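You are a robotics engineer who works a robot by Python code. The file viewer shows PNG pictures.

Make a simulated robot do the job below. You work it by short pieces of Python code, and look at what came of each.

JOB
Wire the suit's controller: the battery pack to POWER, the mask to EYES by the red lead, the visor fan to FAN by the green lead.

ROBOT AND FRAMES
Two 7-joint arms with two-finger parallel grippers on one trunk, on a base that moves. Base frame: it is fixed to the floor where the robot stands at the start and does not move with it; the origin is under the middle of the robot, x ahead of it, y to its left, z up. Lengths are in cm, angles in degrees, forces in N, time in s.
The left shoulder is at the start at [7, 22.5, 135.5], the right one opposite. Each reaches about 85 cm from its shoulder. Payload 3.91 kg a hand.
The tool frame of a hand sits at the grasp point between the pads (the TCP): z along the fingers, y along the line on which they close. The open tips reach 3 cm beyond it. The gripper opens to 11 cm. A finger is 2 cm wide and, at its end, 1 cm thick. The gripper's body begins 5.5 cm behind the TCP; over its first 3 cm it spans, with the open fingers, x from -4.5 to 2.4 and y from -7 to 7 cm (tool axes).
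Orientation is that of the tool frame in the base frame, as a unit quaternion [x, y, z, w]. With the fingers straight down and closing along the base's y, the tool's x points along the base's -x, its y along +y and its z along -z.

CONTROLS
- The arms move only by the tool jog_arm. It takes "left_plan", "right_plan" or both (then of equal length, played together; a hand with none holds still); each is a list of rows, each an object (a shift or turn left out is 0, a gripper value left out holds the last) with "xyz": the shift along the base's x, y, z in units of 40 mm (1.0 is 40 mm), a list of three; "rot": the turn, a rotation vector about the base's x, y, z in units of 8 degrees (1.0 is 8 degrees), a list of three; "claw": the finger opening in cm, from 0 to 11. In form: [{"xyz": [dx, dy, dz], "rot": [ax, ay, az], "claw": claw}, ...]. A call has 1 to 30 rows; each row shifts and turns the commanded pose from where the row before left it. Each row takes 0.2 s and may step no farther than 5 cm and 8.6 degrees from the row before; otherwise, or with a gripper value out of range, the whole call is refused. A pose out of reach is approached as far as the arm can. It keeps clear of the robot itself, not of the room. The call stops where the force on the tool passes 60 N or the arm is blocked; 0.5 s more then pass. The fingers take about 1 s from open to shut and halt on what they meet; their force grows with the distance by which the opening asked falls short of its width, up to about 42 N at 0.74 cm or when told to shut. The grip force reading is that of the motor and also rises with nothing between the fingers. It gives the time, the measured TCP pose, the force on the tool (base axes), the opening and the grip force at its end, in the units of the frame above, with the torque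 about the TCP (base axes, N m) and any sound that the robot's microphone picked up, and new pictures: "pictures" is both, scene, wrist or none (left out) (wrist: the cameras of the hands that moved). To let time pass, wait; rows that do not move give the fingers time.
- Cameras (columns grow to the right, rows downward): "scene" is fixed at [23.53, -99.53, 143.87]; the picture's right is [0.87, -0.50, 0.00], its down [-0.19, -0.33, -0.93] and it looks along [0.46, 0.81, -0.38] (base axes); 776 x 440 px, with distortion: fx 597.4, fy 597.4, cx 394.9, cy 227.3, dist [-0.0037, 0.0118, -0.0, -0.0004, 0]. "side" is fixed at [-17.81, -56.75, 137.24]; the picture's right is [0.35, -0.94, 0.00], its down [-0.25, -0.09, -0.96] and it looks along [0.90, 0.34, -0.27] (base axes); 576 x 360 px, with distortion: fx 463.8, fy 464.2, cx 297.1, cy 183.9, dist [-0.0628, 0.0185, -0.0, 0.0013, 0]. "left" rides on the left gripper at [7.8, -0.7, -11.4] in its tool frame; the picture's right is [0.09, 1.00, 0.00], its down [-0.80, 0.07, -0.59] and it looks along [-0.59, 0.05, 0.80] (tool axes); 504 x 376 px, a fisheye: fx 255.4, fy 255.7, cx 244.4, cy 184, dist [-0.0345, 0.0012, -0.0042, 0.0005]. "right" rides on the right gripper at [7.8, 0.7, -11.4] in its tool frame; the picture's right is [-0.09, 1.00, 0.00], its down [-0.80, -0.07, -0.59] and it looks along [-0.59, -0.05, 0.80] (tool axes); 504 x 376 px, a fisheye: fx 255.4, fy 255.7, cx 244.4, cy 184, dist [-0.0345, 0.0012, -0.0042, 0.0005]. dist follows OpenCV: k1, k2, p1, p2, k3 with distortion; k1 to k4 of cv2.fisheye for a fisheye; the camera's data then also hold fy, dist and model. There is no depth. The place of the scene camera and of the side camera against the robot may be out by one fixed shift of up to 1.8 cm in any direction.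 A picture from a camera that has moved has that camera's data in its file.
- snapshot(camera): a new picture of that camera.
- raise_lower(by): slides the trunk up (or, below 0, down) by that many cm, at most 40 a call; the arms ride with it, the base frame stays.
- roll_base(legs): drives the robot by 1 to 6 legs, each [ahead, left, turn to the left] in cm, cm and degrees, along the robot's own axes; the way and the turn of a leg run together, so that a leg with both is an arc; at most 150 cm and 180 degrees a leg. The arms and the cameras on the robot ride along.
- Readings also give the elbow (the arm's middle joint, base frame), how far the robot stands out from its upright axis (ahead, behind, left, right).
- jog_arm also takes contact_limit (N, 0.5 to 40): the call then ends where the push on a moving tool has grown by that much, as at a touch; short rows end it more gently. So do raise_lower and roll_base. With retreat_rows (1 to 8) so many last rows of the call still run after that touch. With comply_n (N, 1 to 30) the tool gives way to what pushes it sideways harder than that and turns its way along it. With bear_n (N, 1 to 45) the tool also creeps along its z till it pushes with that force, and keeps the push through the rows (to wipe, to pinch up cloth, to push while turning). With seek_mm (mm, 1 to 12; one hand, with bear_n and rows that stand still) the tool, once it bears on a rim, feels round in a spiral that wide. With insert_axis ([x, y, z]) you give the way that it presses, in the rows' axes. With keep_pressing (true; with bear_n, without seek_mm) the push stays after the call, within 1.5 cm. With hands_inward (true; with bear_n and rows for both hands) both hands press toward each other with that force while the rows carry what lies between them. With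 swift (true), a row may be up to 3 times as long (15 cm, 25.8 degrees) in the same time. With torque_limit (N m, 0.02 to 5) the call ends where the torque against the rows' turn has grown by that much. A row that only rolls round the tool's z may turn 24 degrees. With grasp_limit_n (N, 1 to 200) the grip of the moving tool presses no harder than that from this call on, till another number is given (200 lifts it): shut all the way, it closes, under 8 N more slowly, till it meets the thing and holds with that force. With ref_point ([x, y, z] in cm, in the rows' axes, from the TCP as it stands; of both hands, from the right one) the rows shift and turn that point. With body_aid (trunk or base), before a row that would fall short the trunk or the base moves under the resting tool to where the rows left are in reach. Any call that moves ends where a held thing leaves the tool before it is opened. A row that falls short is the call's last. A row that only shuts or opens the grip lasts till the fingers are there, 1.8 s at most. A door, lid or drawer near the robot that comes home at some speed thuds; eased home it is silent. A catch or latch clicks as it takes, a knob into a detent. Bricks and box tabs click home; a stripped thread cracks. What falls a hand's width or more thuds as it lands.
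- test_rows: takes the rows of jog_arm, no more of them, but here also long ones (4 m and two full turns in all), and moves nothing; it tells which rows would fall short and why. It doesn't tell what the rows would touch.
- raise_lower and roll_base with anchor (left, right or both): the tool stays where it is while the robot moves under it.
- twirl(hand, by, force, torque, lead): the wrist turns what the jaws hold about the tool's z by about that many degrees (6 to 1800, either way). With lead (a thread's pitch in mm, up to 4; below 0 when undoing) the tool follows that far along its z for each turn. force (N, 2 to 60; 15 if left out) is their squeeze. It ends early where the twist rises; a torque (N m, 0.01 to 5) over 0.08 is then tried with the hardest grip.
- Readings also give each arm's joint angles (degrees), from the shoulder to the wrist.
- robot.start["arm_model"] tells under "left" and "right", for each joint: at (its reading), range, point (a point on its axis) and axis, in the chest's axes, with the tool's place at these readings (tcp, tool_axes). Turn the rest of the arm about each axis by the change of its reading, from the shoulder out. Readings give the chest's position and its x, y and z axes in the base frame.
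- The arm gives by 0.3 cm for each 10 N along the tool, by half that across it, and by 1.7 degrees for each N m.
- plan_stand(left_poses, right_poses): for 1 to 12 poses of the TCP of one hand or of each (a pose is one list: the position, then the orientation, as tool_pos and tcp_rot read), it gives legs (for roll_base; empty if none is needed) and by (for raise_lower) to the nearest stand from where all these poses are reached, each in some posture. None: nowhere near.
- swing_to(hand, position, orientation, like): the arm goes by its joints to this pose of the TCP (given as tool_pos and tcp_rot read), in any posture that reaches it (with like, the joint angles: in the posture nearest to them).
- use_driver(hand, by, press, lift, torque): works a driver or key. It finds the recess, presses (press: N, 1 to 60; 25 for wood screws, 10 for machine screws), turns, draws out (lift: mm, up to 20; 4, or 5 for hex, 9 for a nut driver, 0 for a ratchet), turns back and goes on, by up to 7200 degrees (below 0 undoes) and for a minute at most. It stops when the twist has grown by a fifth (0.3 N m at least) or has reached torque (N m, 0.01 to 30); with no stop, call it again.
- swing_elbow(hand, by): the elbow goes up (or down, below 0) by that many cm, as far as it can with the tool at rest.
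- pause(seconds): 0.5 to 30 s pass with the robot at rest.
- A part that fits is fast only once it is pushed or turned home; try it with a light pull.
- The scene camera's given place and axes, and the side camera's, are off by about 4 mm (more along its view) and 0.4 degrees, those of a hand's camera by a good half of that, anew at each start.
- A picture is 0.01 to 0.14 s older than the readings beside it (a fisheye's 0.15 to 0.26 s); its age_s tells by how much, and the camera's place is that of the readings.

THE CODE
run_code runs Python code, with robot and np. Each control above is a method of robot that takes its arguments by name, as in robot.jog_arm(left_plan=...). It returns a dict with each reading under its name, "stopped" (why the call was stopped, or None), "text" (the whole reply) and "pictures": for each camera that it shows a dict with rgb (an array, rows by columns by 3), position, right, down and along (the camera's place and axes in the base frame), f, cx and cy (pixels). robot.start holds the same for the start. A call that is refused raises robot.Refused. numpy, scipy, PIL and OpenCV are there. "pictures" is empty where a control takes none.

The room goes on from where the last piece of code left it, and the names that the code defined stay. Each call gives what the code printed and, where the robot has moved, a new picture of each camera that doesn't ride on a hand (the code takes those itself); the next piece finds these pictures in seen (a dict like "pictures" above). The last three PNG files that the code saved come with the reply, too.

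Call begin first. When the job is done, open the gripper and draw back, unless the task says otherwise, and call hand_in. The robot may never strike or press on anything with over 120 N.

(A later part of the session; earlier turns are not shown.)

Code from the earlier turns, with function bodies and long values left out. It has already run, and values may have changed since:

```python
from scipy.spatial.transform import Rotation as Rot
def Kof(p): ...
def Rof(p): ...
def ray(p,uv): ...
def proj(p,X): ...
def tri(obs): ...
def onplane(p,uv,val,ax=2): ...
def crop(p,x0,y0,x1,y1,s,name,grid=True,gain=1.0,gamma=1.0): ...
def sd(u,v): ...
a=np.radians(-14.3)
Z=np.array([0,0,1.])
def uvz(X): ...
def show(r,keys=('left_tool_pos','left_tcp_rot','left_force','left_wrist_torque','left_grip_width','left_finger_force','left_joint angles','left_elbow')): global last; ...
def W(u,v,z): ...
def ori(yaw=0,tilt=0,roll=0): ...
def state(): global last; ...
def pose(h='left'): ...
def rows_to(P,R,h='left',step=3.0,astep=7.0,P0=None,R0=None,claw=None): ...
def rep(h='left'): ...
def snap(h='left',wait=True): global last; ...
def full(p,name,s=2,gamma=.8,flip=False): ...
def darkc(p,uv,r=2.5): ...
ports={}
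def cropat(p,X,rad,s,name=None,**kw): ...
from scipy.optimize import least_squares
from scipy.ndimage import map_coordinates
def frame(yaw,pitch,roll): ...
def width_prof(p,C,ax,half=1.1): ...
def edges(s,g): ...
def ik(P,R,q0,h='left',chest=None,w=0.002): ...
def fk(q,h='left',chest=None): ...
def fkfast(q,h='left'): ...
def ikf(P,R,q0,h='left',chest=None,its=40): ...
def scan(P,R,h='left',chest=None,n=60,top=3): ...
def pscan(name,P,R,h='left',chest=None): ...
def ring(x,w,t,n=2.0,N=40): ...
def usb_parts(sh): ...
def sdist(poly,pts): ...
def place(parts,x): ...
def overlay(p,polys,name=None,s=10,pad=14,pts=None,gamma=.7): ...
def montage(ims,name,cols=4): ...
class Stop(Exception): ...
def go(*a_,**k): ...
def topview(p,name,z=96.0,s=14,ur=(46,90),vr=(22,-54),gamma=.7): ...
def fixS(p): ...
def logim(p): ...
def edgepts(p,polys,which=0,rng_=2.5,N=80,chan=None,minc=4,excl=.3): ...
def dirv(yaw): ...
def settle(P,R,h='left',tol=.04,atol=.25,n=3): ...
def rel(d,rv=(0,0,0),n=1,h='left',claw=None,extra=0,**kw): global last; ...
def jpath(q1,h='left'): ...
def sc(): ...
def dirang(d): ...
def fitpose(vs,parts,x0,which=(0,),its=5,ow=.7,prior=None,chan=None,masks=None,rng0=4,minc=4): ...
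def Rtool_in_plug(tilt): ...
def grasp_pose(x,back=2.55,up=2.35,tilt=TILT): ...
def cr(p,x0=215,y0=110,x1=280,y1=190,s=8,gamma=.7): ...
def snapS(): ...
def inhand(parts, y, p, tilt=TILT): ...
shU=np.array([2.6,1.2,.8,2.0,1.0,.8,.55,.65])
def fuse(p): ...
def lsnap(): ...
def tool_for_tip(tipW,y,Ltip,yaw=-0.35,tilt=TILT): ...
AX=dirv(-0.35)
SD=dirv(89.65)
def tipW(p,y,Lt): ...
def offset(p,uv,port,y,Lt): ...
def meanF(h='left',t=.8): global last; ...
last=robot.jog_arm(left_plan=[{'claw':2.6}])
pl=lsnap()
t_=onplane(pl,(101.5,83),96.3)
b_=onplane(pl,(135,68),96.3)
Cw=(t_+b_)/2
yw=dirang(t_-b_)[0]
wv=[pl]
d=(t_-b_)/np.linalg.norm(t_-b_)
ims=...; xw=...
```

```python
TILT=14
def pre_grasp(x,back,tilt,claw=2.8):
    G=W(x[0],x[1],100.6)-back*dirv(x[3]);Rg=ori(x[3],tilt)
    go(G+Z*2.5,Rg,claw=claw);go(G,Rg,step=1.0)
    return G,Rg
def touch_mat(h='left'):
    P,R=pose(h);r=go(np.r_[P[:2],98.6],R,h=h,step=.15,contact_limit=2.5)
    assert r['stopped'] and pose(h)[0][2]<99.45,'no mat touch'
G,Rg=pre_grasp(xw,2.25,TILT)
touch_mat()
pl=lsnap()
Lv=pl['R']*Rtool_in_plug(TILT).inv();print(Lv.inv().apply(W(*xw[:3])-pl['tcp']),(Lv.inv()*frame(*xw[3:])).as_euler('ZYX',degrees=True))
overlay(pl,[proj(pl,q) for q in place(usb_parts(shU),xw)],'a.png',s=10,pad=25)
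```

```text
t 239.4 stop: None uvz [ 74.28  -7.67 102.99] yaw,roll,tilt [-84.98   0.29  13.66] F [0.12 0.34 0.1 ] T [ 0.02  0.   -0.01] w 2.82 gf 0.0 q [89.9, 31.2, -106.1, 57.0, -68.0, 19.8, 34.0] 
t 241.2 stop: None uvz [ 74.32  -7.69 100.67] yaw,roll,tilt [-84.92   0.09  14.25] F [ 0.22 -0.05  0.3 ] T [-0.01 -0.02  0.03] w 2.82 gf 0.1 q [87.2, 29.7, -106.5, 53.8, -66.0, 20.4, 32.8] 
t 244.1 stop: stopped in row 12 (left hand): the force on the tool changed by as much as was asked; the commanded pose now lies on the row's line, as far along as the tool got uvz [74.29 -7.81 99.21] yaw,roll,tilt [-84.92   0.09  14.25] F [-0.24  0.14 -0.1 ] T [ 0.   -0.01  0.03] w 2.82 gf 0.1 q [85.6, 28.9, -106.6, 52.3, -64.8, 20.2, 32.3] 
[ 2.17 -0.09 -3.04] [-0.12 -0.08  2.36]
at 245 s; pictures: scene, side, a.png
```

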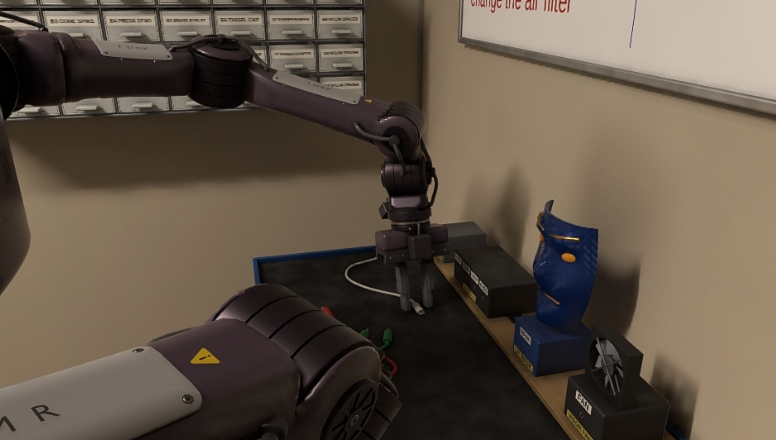

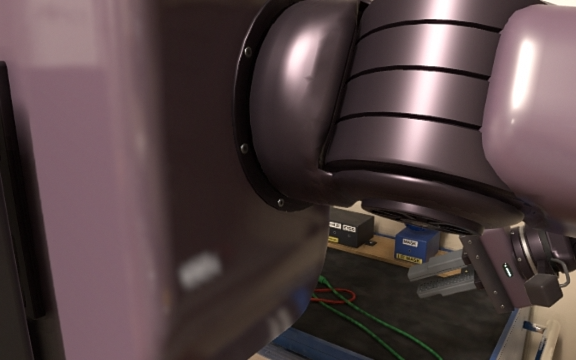

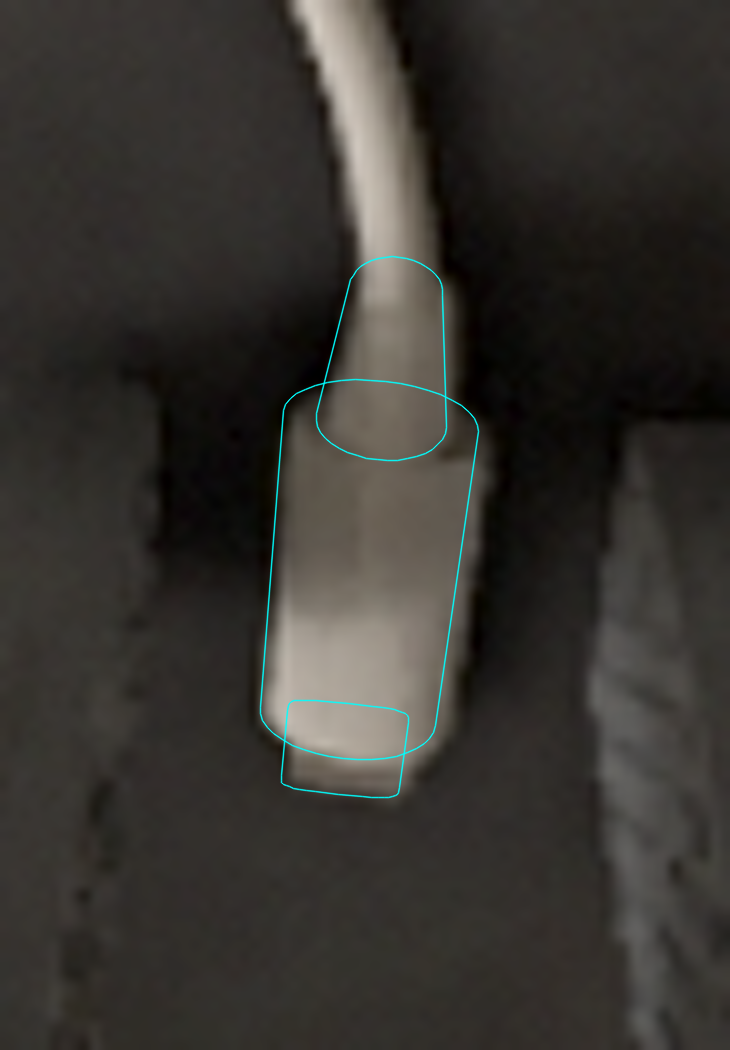

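```python
def inhand(parts,y,p,tilt=None):
    Lv=p['R']*Rtool_in_plug(TILT if tilt is None else tilt).inv()
    Rr_=Rot.from_euler('z',y[3],degrees=True)*Rot.from_euler('y',-y[4],degrees=True)*Rot.from_euler('x',y[5],degrees=True)
    return [p['tcp']+Lv.apply(Rr_.apply(q)+np.array(y[:3])) for q in parts]
_tft=tool_for_tip
def tool_for_tip(t,y,Lt,yaw=-0.35): return _tft(t,y,Lt,yaw,TILT)
last=robot.jog_arm(left_plan=[{'claw':1.7}]);rep()
last=robot.jog_arm(left_plan=[{'claw':0}],grasp_limit_n=7);rep()
g1_=lsnap()
last=robot.jog_arm(left_plan=[{'claw':0},{},{}],grasp_limit_n=30);rep()
rel(Z*4,n=6)
g2_=lsnap();rep()
yIn=np.array([2.17,0,-3.0,0,0,0.])
montage([cr(g1_,y0=100,y1=180),cr(g2_,y0=100,y1=180),overlay(g2_,[proj(g2_,q) for q in inhand(usb_parts(shU),yIn,g2_)],s=9,pad=8)],'a.png')
```

```text
t 245.2 stop: None uvz [74.28 -7.8  99.24] yaw,roll,tilt [-84.92   0.09  14.25] F [0.21 0.78 0.8 ] T [0.   0.   0.02] w 1.7 gf 0.0 q [85.6, 28.9, -106.7, 52.3, -64.8, 20.3, 32.3] 
t 247.2 stop: None uvz [74.29 -7.84 99.26] yaw,roll,tilt [-85.04  -0.25  13.95] F [-0.34  0.53  1.9 ] T [-0.   -0.02  0.01] w 1.11 gf 8.3 q [85.6, 28.4, -106.8, 51.6, -65.1, 20.6, 32.1] 
t 248.3 stop: None uvz [74.29 -7.84 99.25] yaw,roll,tilt [-85.14  -0.31  14.04] F [-0.6  -0.46  2.4 ] T [-0.03 -0.04 -0.01] w 1.03 gf 23.4 q [85.6, 28.4, -106.8, 51.6, -65.1, 20.6, 32.0] 
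t 250.5 stop: stopped in row 6 (left hand): the held thing left the tool; the commanded pose is now the measured one uvz [ 74.26  -7.71 103.24] yaw,roll,tilt [-84.99  -0.42  13.97] F [-0.63  0.87 -0.5 ] T [ 0.    0.03 -0.03] w 0.0 gf 32.6 q [89.6, 30.2, -105.4, 54.9, -69.5, 20.6, 32.8] 
t 251.0 stop: None uvz [ 74.27  -7.7  103.24] yaw,roll,tilt [-84.99  -0.42  13.97] F [-0.1  0.8 -0.3] T [-0.   -0.03  0.02] w 0.0 gf 31.9 q [89.6, 30.2, -105.4, 54.9, -69.5, 20.6, 32.8]
at 251 s; pictures: scene, side, a.png
```

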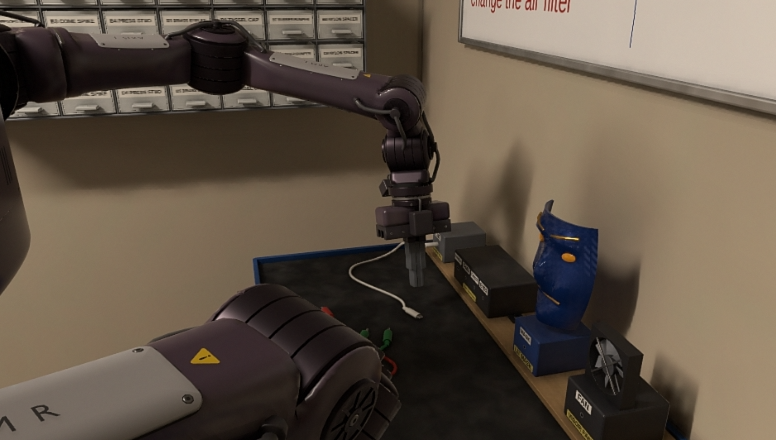

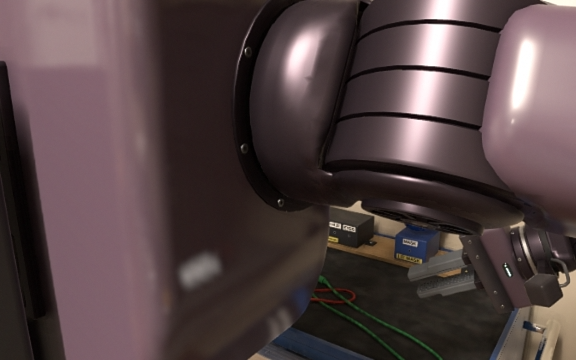

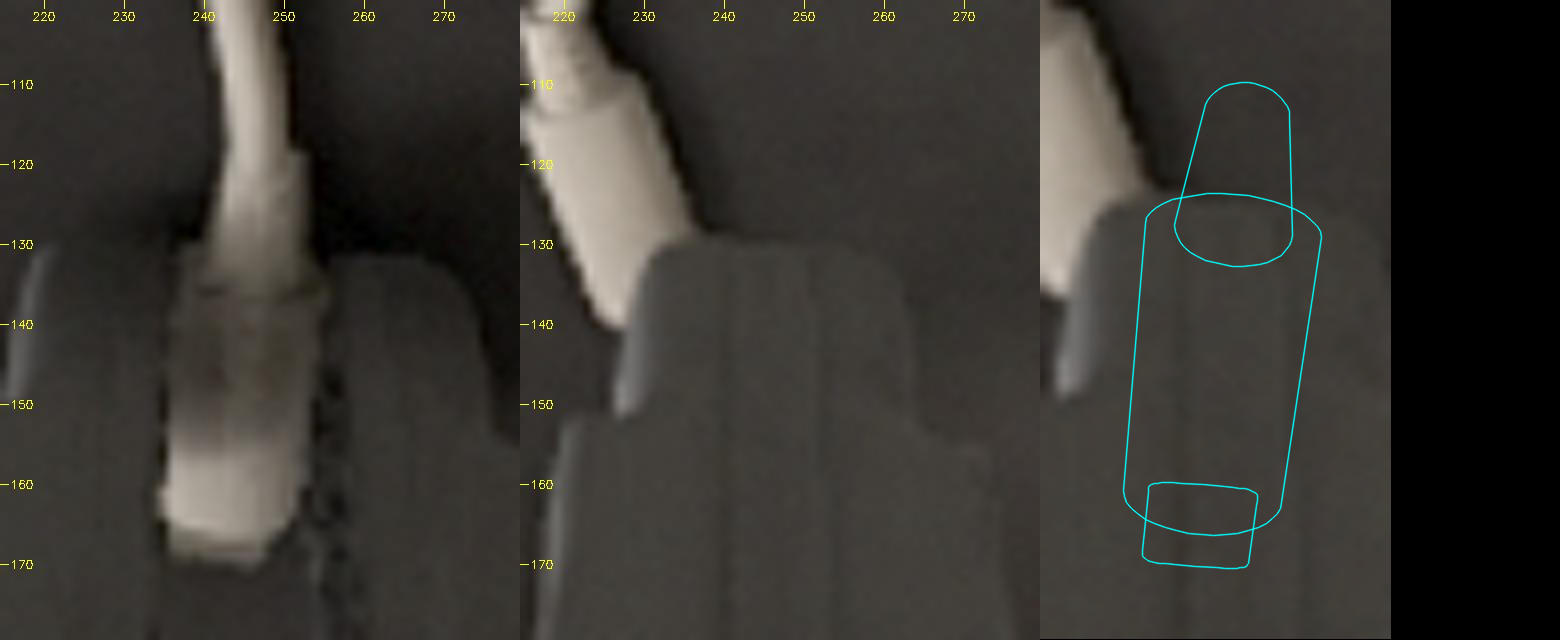

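```python
last=robot.jog_arm(left_plan=[{'claw':6}]);pl=lsnap()
crop(pl,190,80,280,170,9,'b.png',gamma=.7)
wv=[pl]
Cw=onplane(pl,(226,122),96.25)
for yw_,tl in [(-40,25),(-110,22)]:
    go(Cw+dirv(yw_)*1+Z*6.5,ori(yw_,tl),claw=6);wv.append(lsnap())
t_=onplane(pl,(231,137),96.2);b_=onplane(pl,(219.5,101),96.2);yw=dirang(t_-b_)[0]
shF=np.array([2.6,1.27,.82,2,1,.85,.58,.62])
for r0 in (-30,30):
    xw,o,e,ims=fitpose(wv,usb_parts(shF),np.r_[uvz(t_),yw,0,r0],which=(0,),rng0=6,its=6);print(xw,o.ravel(),e)
montage(ims,'a.png',3)
```

```text
t 254.4 stop: None uvz [ 73.88 -10.22 102.63] yaw,roll,tilt [-39.51   0.26  25.26] F [-0.07 -0.95  0.6 ] T [ 0.01  0.   -0.01] w 5.99 gf 0.1 q [77.5, 45.4, -88.1, 80.7, -56.2, -4.8, 82.2] 
t 257.6 stop: None uvz [ 72.65 -10.65 102.81] yaw,roll,tilt [-110.2    -0.15   22.08] F [-0.49  0.29  0.2 ] T [-0.    0.01  0.  ] w 5.99 gf 0.0 q [89.8, 24.1, -111.5, 47.5, -70.9, 36.1, 6.7] 
[ 73.64 -11.11  96.15 -65.5    0.26  -6.05] [-0.25 -0.04 -1.96 -0.05  2.32 -0.79] 0.2905417849655899
[ 73.64 -11.11  96.15 -65.5    0.18  -6.21] [-0.2  -0.06 -1.84 -0.05  2.48 -0.72] 0.2874667376411746
at 258 s; pictures: scene, side, b.png, a.png
```

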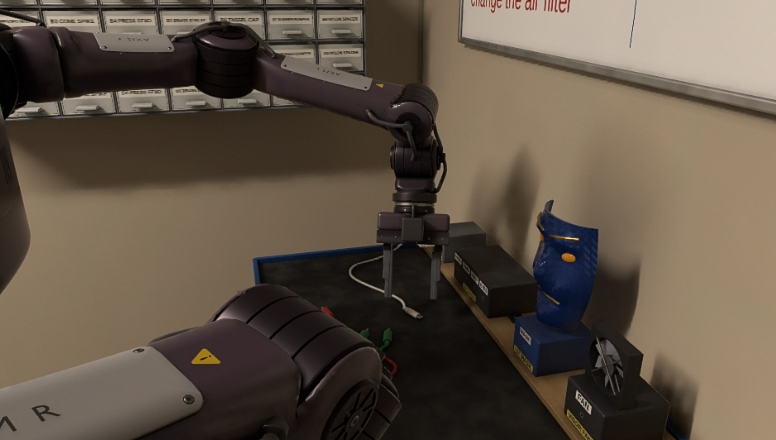

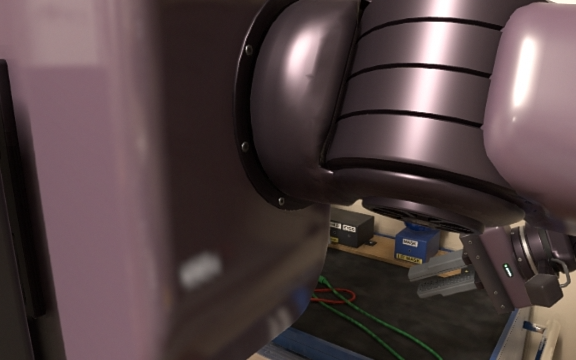

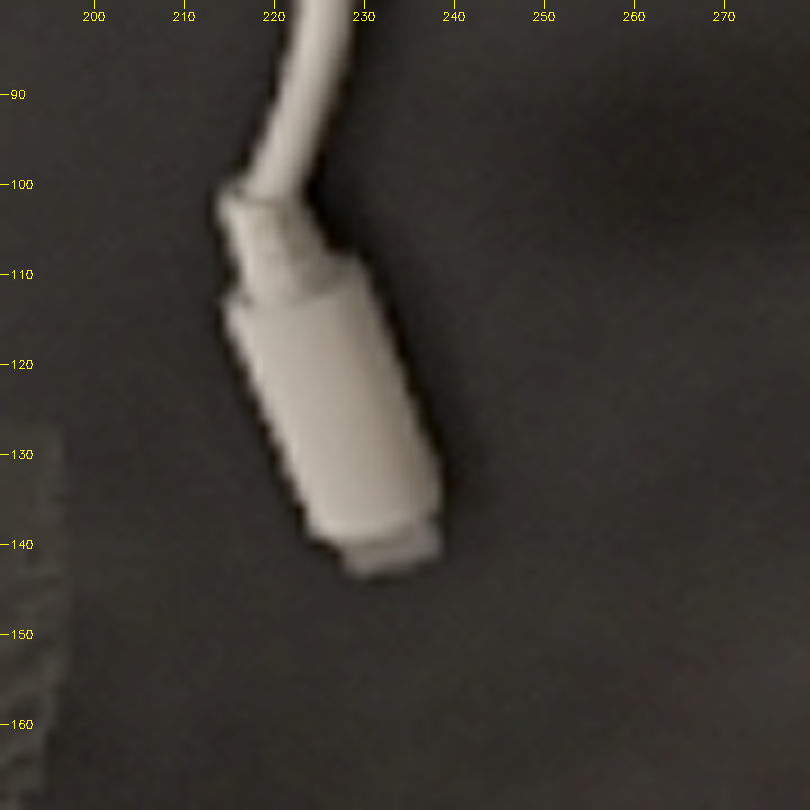

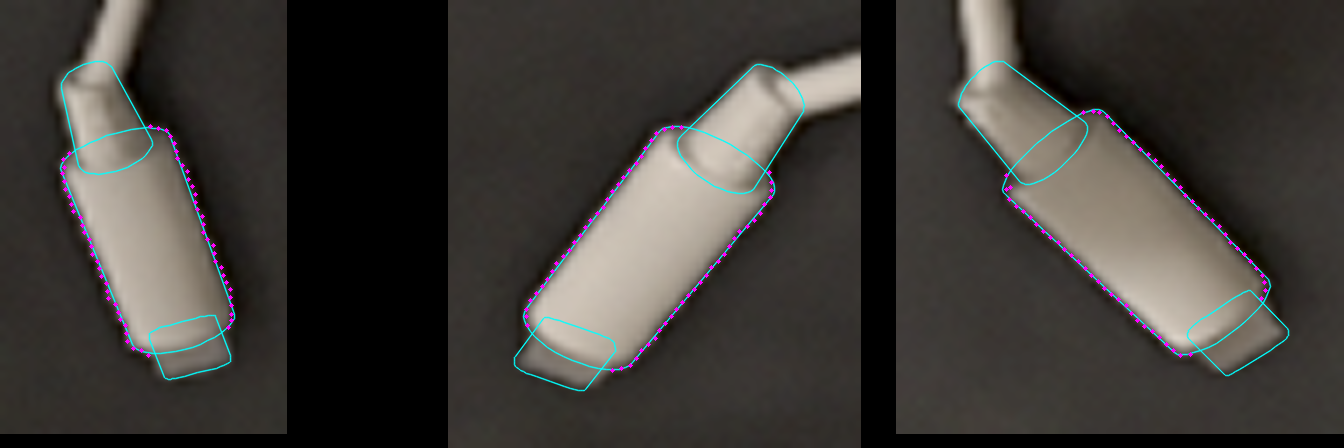

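```python
TILT=1
Pp,Rp=tool_for_tip(ports['POWER']+AX*.6,np.array([1.55,0,-2.8,0,0,0.]),.65)
print(ikf(Pp,Rp,[90,30,-100,40,-65,10,110])[:2])
G,Rg=pre_grasp(xw,1.55,TILT)
touch_mat();rel(-Z*.06,extra=1);print(meanF())
pl=lsnap()
Lv=pl['R']*Rtool_in_plug(TILT).inv();print(Lv.inv().apply(W(*xw[:3])-pl['tcp']),(Lv.inv()*frame(*xw[3:])).as_euler('ZYX',degrees=True))
last=robot.jog_arm(left_plan=[{'claw':1.7}])
last=robot.jog_arm(left_plan=[{'claw':0}],grasp_limit_n=7);rep();print(meanF())
g1_=lsnap()
rel(Z*.45,n=3,extra=2);print(meanF(t=2));g2_=lsnap();rep()
montage([cr(pl,y0=100,y1=190),cr(g1_,y0=100,y1=190),cr(g2_,y0=100,y1=190)],'a.png')
```

```text
(array([  87.32,    3.38, -147.  ,   16.95,  -43.74,   61.54,  134.91]), np.float64(8.49139772568098))
t 260.3 stop: None uvz [ 72.81  -9.58 103.34] yaw,roll,tilt [-65.47  -0.07   0.81] F [ 0.53 -0.07  0.4 ] T [0.04 0.01 0.01] w 2.82 gf 0.1 q [93.6, 24.4, -111.1, 60.1, -73.6, 12.9, 61.7] 
t 261.2 stop: None uvz [ 72.99  -9.66 100.46] yaw,roll,tilt [-65.47   0.31   1.09] F [-0.15  0.58  0.6 ] T [ 0.01 -0.01  0.01] w 2.82 gf 0.1 q [90.4, 23.5, -111.5, 58.0, -70.6, 11.7, 61.2] 
t 264.3 stop: stopped in row 13 (left hand): the force on the tool changed by as much as was asked; the commanded pose now lies on the row's line, as far along as the tool got uvz [73.05 -9.81 99.01] yaw,roll,tilt [-65.47   0.24   1.  ] F [ 0.05  0.22 -0.1 ] T [-0.02  0.    0.03] w 2.82 gf 0.1 q [88.8, 22.8, -111.7, 56.5, -69.4, 11.3, 60.7] 
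t 264.7 stop: None uvz [73.06 -9.79 98.99] yaw,roll,tilt [-65.47  -0.01   1.06] F [ 0.47 -1.02  0.3 ] T [-0.03 -0.02  0.  ] w 2.82 gf 0.2 q [88.8, 22.8, -111.7, 56.5, -69.4, 11.4, 60.6] 
[ 0.48 -0.43  0.91]
[ 1.48 -0.06 -2.9 ] [ 0.01 -0.07 -6.24]
t 268.2 stop: None uvz [73.04 -9.82 98.98] yaw,roll,tilt [-65.47   0.16   0.91] F [-0.21 -0.78  2.4 ] T [-0.02  0.04  0.  ] w 1.08 gf 14.8 q [88.7, 22.5, -111.8, 56.0, -69.6, 11.5, 60.6] 
[-0.34 -0.64  1.52]
t 270.6 stop: None uvz [73.11 -9.84 99.5 ] yaw,roll,tilt [-65.47   0.16   0.91] F [ 0.2  -0.78 -1.3 ] T [ 0.05 -0.01 -0.01] w 1.08 gf 15.0 q [89.1, 22.7, -111.5, 56.4, -70.0, 11.4, 60.7] 
[-0.01  0.01 -0.14]
t 273.1 stop: None uvz [73.12 -9.85 99.48] yaw,roll,tilt [-65.47   0.16   0.91] F [-0.86  1.74 -1.  ] T [ 0.    0.   -0.04] w 1.08 gf 15.4 q [89.1, 22.7, -111.5, 56.5, -70.0, 11.4, 60.7]
at 273 s; pictures: scene, side, a.png
```

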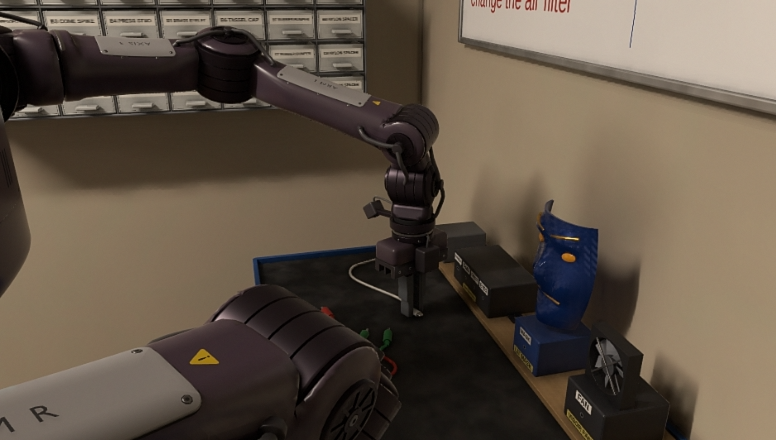

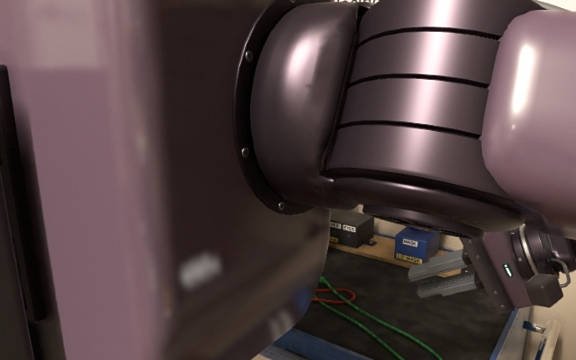

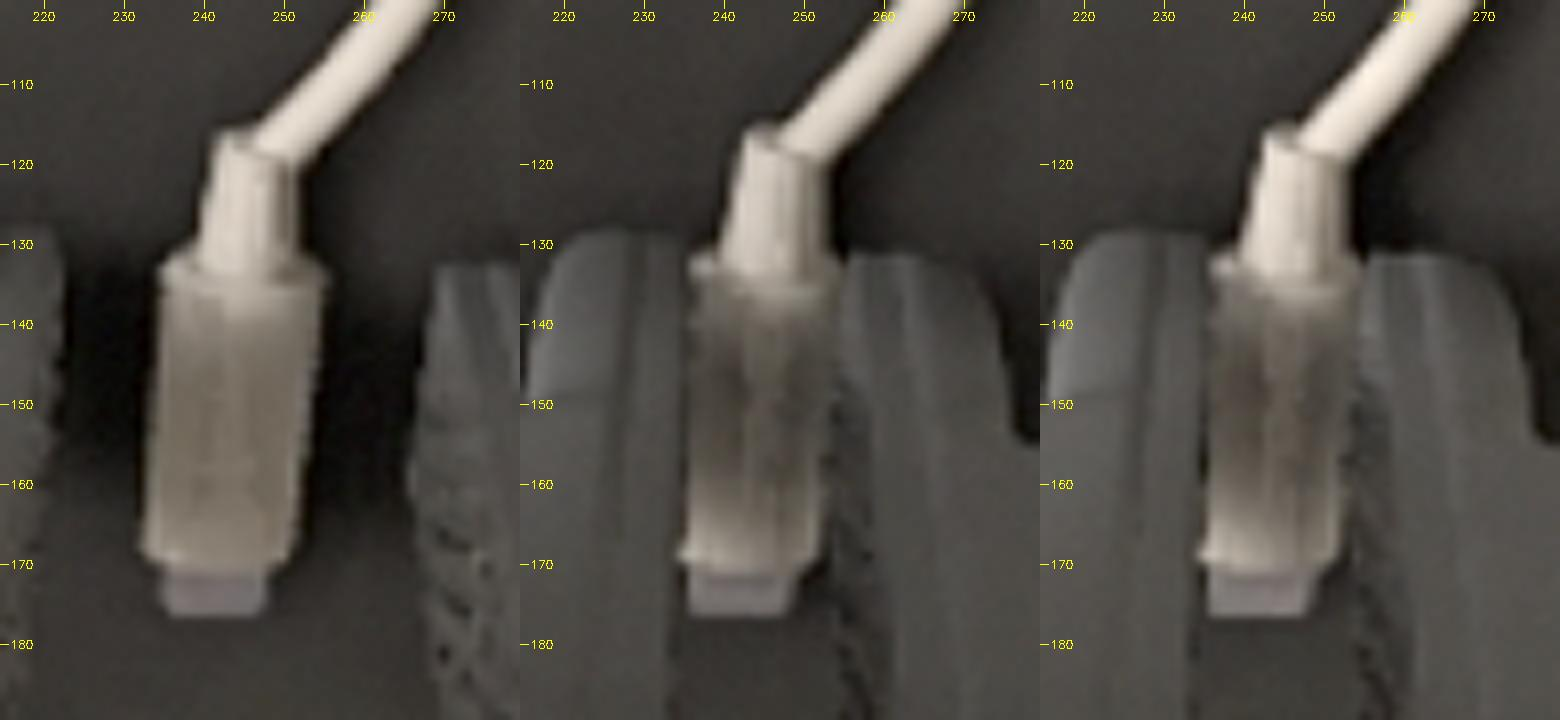

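```python
last=robot.jog_arm(left_plan=[{'claw':0},{},{}],grasp_limit_n=28);rep();print(meanF(t=4));g3_=lsnap();rep()
montage([cr(g2_,y0=100,y1=190),cr(g3_,y0=100,y1=190)],'a.png')
def chest_at(u,v,head,z):
    Rz=Rot.from_euler('z',np.degrees(a)+head,degrees=True).as_matrix();return W(u+.25,v,z),Rz
for c in [(12,-30,0,136),(12,-30,0,126),(14,-30,0,128),(14,-28,-15,130),(13,-28,-20,130),(14,-30,-20,128)]:
    s=scan(Pp,Rp,'left',chest_at(*c),n=40);s=[x for x in s if x[1][2]<-80]
    print(c,len(s),[(round(float(x[0])),np.round(x[1]).astype(int).tolist()) for x in s[:2]])
```

```text
t 274.2 stop: None uvz [73.14 -9.81 99.49] yaw,roll,tilt [-65.56   0.41   0.85] F [-0.14 -0.24 -0.6 ] T [-0.01  0.02  0.01] w 1.07 gf 22.5 q [89.1, 22.9, -111.4, 56.8, -69.9, 11.0, 60.8] 
[ 0.13 -0.09 -0.27]
t 278.7 stop: None uvz [73.12 -9.75 99.36] yaw,roll,tilt [-65.56   0.31   1.08] F [-0.05 -0.22 -0.5 ] T [ 0.01 -0.01  0.02] w 1.07 gf 22.7 q [88.9, 22.9, -111.0, 56.7, -70.0, 10.9, 60.5] 
(12, -30, 0, 136) 0 []
(12, -30, 0, 126) 0 []
(14, -30, 0, 128) 0 []
(14, -28, -15, 130) 3 [(9, [102, 41, -122, 54, -75, 21, 118]), (2, [112, 37, -145, 61, -60, 34, 130])]
(13, -28, -20, 130) 1 [(0, [93, 51, -101, 52, -84, 6, 111])]
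(14, -30, -20, 128) 2 [(8, [115, 50, -139, 64, -69, 27, 121]), (0, [119, 48, -147, 65, -64, 31, 125])]
at 279 s; pictures: scene, side, a.png
```

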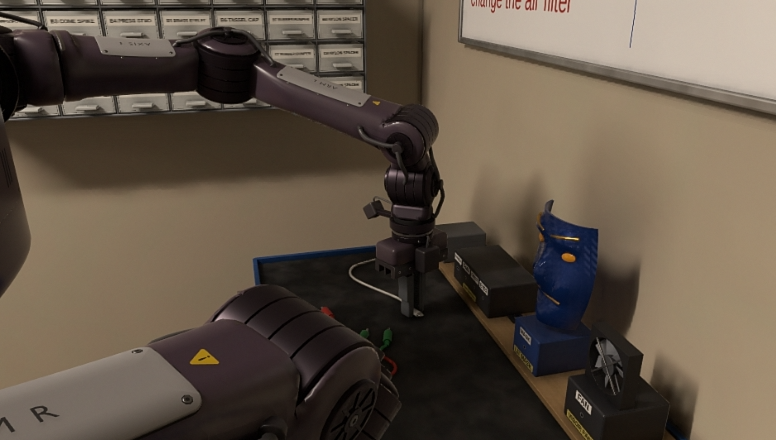

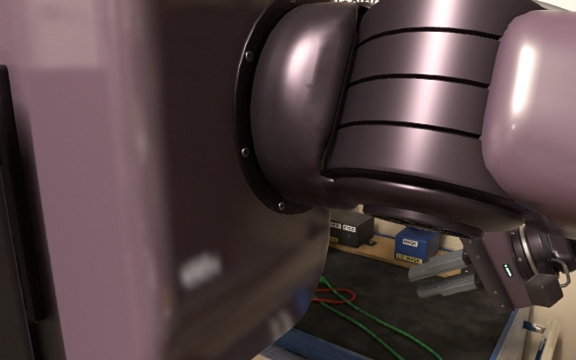

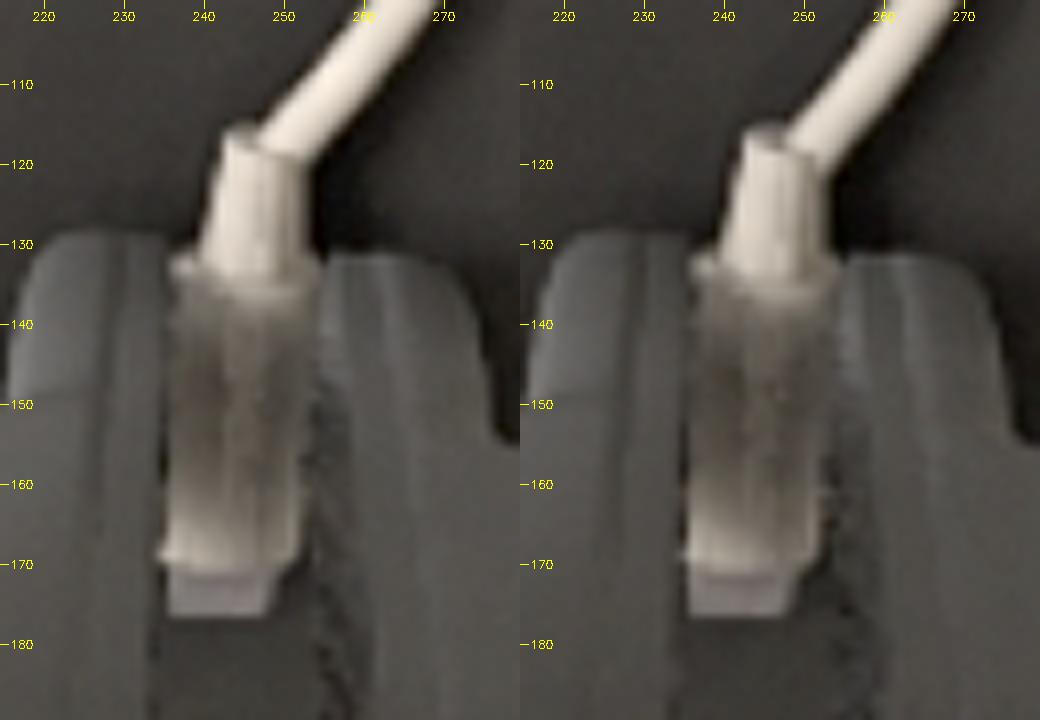

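```python
rel(Z*2,n=5)
r=robot.roll_base(legs=[[2,2,0],[0,0,-15]],anchor='left');last=r;rep();print(r['robot x, y, heading'],uvz(np.r_[r['robot x, y, heading'][:2],0]))
r=robot.raise_lower(by=-4,anchor='left');last=r;rep();rep('right');print(r['chest position'])
g4_=lsnap();montage([cr(g3_,y0=100,y1=190),cr(g4_,y0=100,y1=190)],'a.png')
```

```text
t 280.2 stop: None uvz [ 73.05  -9.76 101.46] yaw,roll,tilt [-65.56   0.27   0.67] F [-0.39 -0.51 -0.6 ] T [ 0.06 -0.03 -0.02] w 1.07 gf 22.7 q [90.9, 23.6, -110.2, 58.1, -72.5, 11.2, 60.8] 
t 284.4 stop: None uvz [ 72.99  -9.55 101.3 ] yaw,roll,tilt [-65.4    0.     0.89] F [ 0.49 -0.29  0.3 ] T [-0.01 -0.01  0.01] w 1.07 gf 23.1 q [91.3, 52.8, -107.4, 83.8, -72.8, 2.6, 70.9] 
[6.18, -30.67, -29.4] [ 13.56 -28.19   0.  ]
t 285.8 stop: None uvz [ 73.02  -9.53 101.31] yaw,roll,tilt [-65.4    0.     0.89] F [-0.29  0.34  0.9 ] T [-0.03 -0.05 -0.01] w 1.07 gf 22.7 q [94.7, 54.0, -105.1, 85.6, -77.9, 3.7, 71.3] 
t 285.8 stop: None uvz [ 47.   -51.29 107.95] yaw,roll,tilt [15.3  59.96 20.39] F [-0.05 -0.22  0.2 ] T [ 0.03 -0.01  0.02] w 1.6 gf 0.0 q [64.2, 77.6, -80.4, 118.3, -41.4, 39.3, 120.3] 
[7.05, -30.81, 132.23]
at 286 s; pictures: scene, side, a.png
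```

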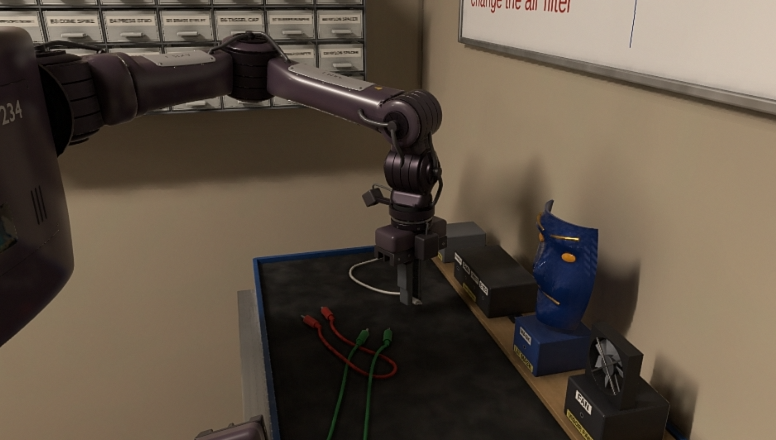

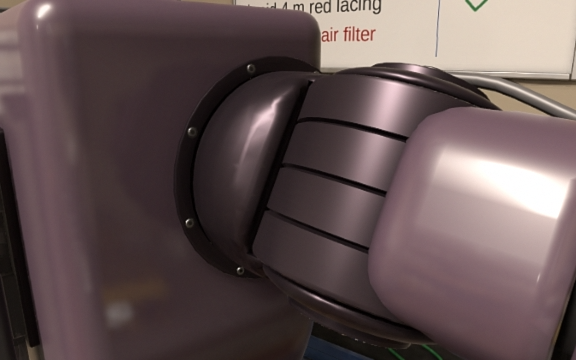

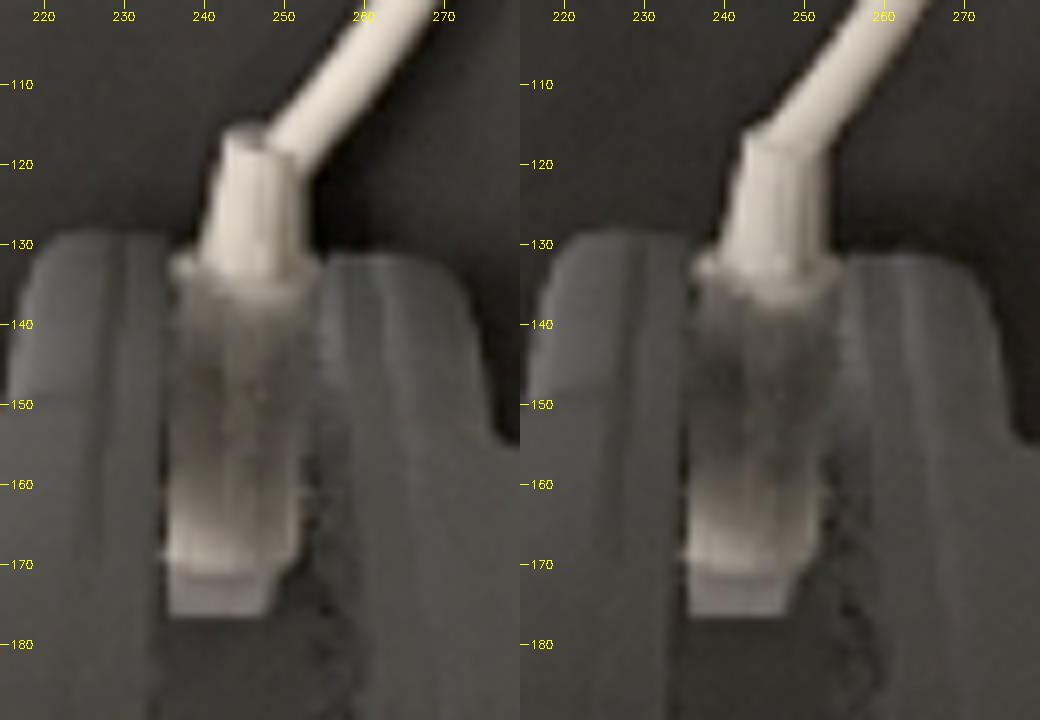

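```python
def match(p,y,pt,uv):
    y=np.array(y,float)
    s=least_squares(lambda z:proj(p,inhand([np.array([pt],float)],np.r_[z,y[2:]],p)[0])[0]-uv,y[:2]);y[:2]=s.x;return y
g=g4_['rgb'].astype(float).mean(2);xs=np.arange(238,246);ys=[]
for x_ in xs:
    t=np.arange(174,179,.05);v=map_coordinates(g,[t,np.full_like(t,x_)],order=3);ys.append(t[np.argmin(np.gradient(v))])
print(np.polyfit(xs-242,ys,1))
for ro in (0,-5,-10):
    e=proj(g4_,inhand([np.array([[.65,-.3,.125],[.65,.3,.125]])],[1.48,0,-2.9,0,0,ro],g4_)[0]);print(ro,e.mean(0),(e[1,1]-e[0,1])/(e[1,0]-e[0,0]))
yIn=match(g4_,[1.48,0,-2.9,0,0,-6],[.65,0,.125],(241.6,176.2));print(yIn)
Pp,Rp=tool_for_tip(ports['POWER']-AX*2.0,yIn,.65)
go(Pp+W(-3,-1,.8),Rp,step=1.0,astep=4)
go(Pp,Rp,step=.8)
pl=lsnap();full(pl,'a.png')
print(proj(pl,ports['POWER']));crop(pl,205,140,285,215,11,'b.png',gamma=.6)
```

```text
[ -0.  176.5]
0 [241.6  176.25] 0.07261717194481175
-5 [241.75 176.26] 0.021309352749475832
-10 [241.91 176.26] -0.03070234588185601
[ 1.48 -0.01 -2.9   0.    0.   -6.  ]
t 290.3 stop: None uvz [ 76.38  -3.87 103.02] yaw,roll,tilt [-0.72  6.15  1.04] F [-0.17 -0.15 -0.1 ] T [-0.01  0.02  0.02] w 1.07 gf 22.8 q [106.4, 49.8, -122.0, 77.3, -76.4, 9.0, 130.5] 
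t 291.7 stop: None uvz [ 79.44  -2.78 102.26] yaw,roll,tilt [-0.15  6.11  0.84] F [ 0.12 -0.07 -0.5 ] T [0.   0.06 0.04] w 1.07 gf 23.3 q [103.3, 45.1, -122.7, 66.0, -75.0, 12.3, 125.2] 
[[238.31 195.79]]
at 292 s; pictures: scene, side, a.png, b.png
```

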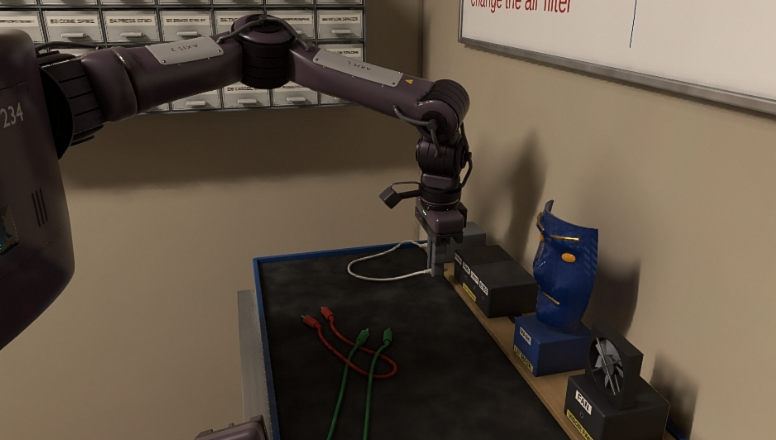

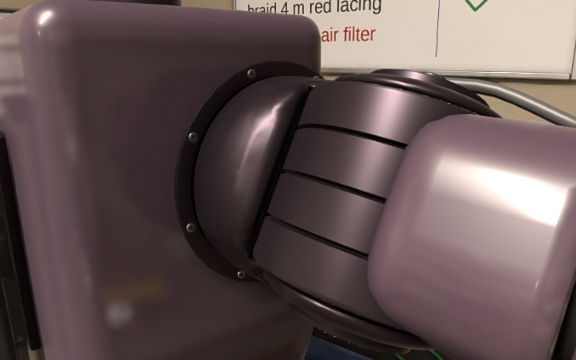

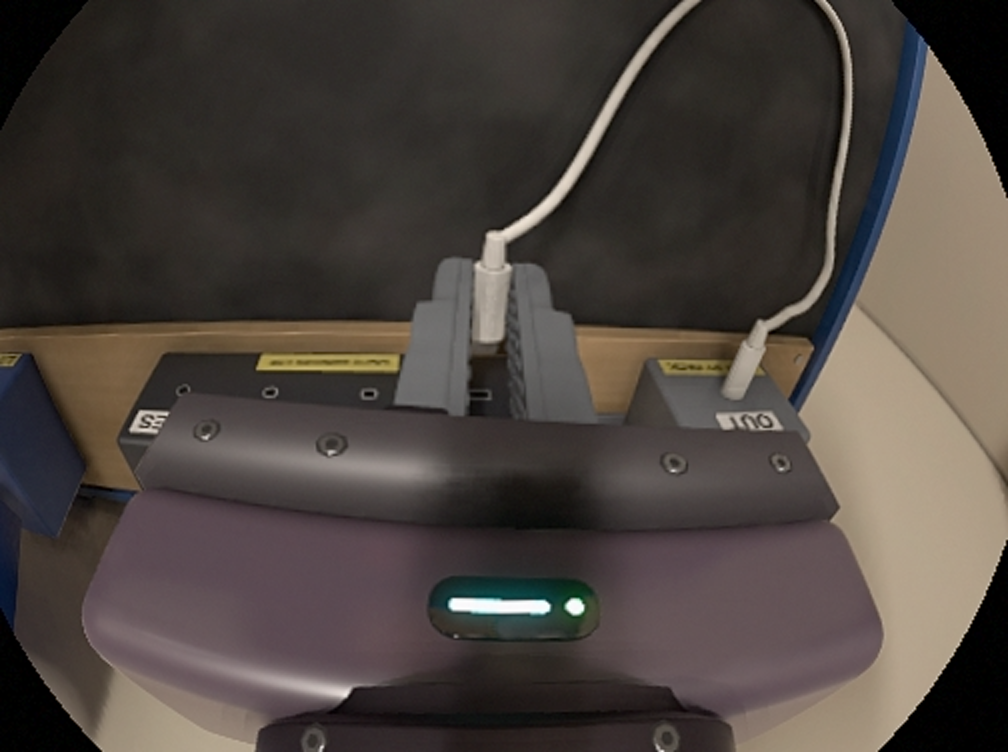

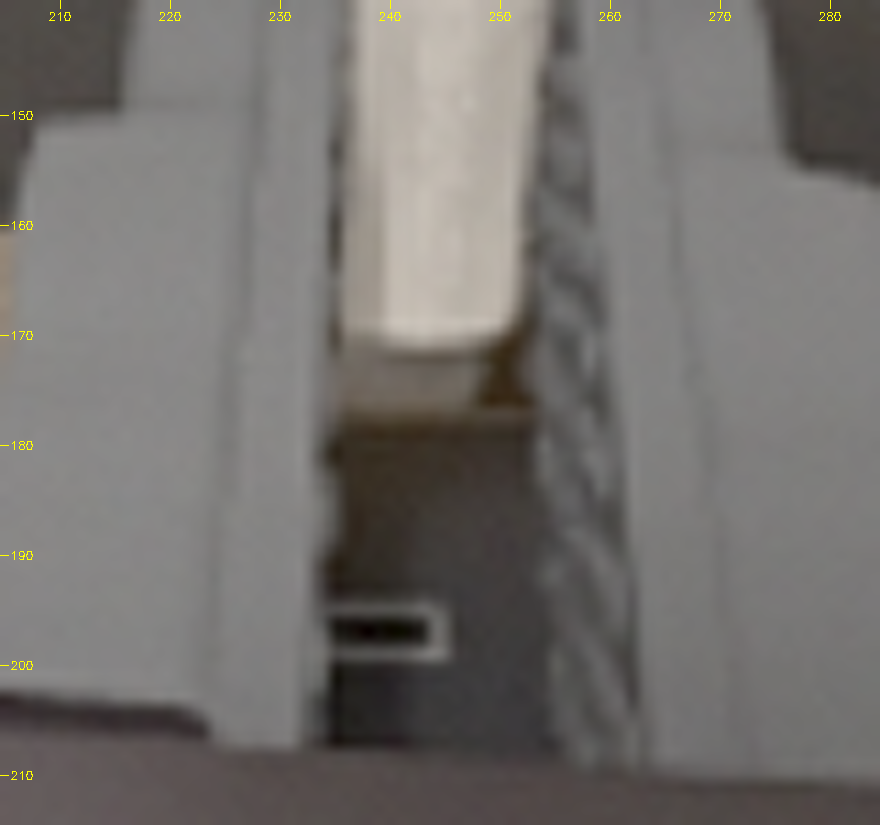

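```python
ports['POWER']=W(83.45,-2.55,99.38)
e=offset(pl,(238,196.8),ports['POWER'],yIn,.65)
rel(AX*(e@AX-.7)+SD*(e@SD)+Z*e[2]*.6,n=4,extra=2)
pl=lsnap();print(proj(pl,ports['POWER']));crop(pl,215,150,275,210,14,'b.png',gamma=.6)
s_=snapS();cropat(s_,ports['POWER'],25,16,'a.png',gamma=.6)
```

```text
port-tip: ahead 1.83 left -0.10 up 0.12  port seen [83.45 -2.55 99.56]
t 293.5 stop: None uvz [ 80.64  -2.82 102.2 ] yaw,roll,tilt [-0.14  6.13  0.96] F [-1.    0.67 -0.3 ] T [-0.03 -0.01  0.  ] w 1.07 gf 22.2 q [102.3, 42.6, -122.8, 61.5, -75.0, 13.8, 123.5] 
[[240.78 183.06]]
at 294 s; pictures: scene, side, b.png, a.png
```

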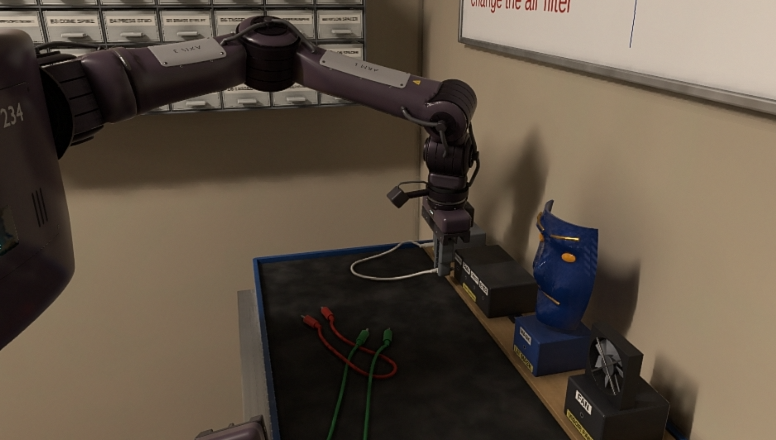

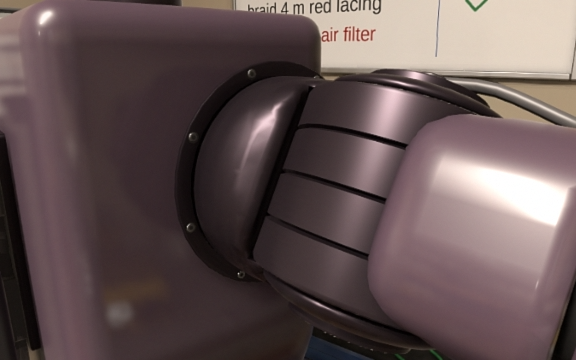

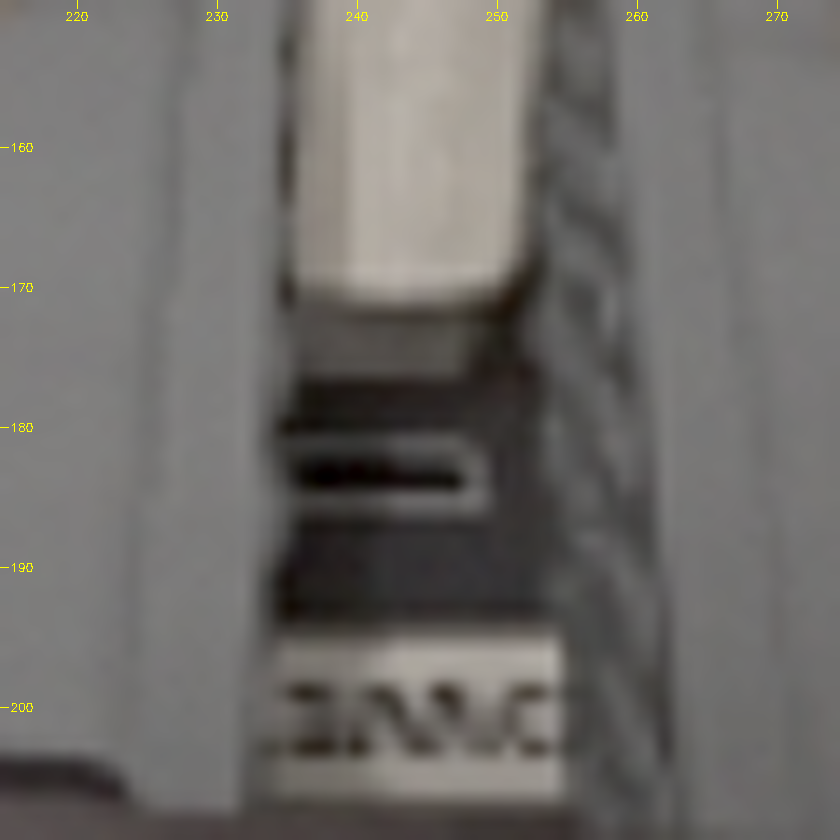

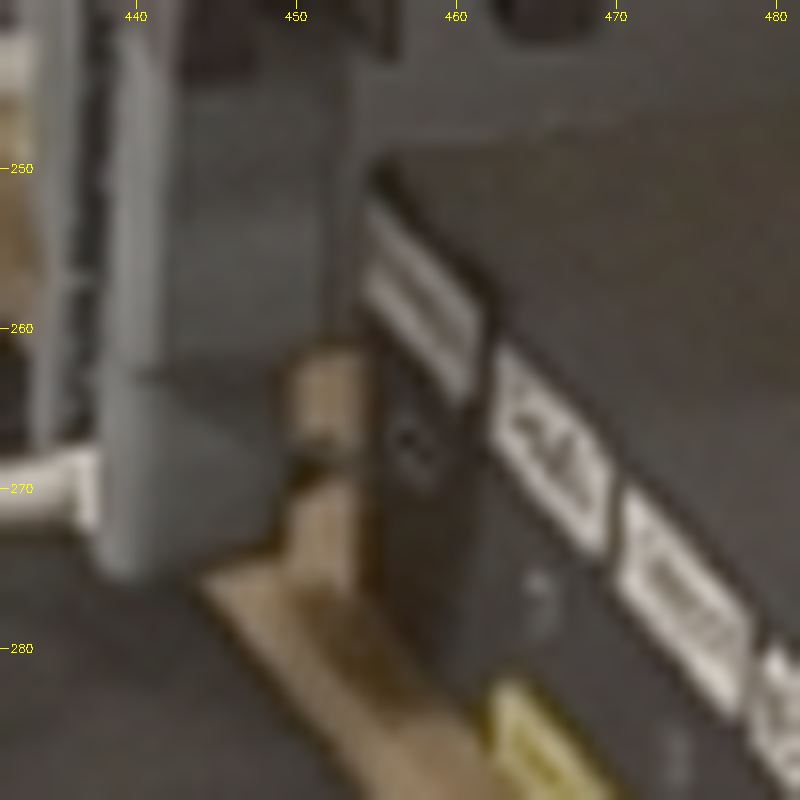

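```python
e=offset(pl,(241.4,183.4),ports['POWER'],yIn,.65)
P0=pose()[0]
r=rel(AX*1.3,n=16,contact_limit=3)
print('advance',(pose()[0]-P0)@AX,meanF())
pl=lsnap();rep();print(proj(pl,ports['POWER']));crop(pl,215,150,275,210,14,'b.png',gamma=.6)
```

```text
port-tip: ahead 0.67 left 0.05 up 0.05  port seen [83.45 -2.51 99.42]
t 297.2 stop: stopped in row 13 (left hand): the force on the tool changed by as much as was asked; the commanded pose now lies on the row's line, as far along as the tool got uvz [ 81.48  -2.87 102.24] yaw,roll,tilt [-0.04  5.86  0.65] F [-1.99  0.52 -0.4 ] T [-0.03  0.05  0.02] w 1.06 gf 23.0 q [101.3, 40.5, -123.1, 57.2, -75.2, 15.6, 121.6] 
advance 0.8300737501231209 [-2.17  0.07 -0.73]
t 298.5 stop: None uvz [ 81.47  -2.87 102.23] yaw,roll,tilt [0.08 5.77 0.9 ] F [-2.94  0.18 -0.6 ] T [ 0.02  0.07 -0.01] w 1.06 gf 23.0 q [101.3, 40.8, -122.8, 57.6, -75.1, 15.3, 121.7] 
[[240.86 172.87]]
at 298 s; pictures: scene, side, b.png
```

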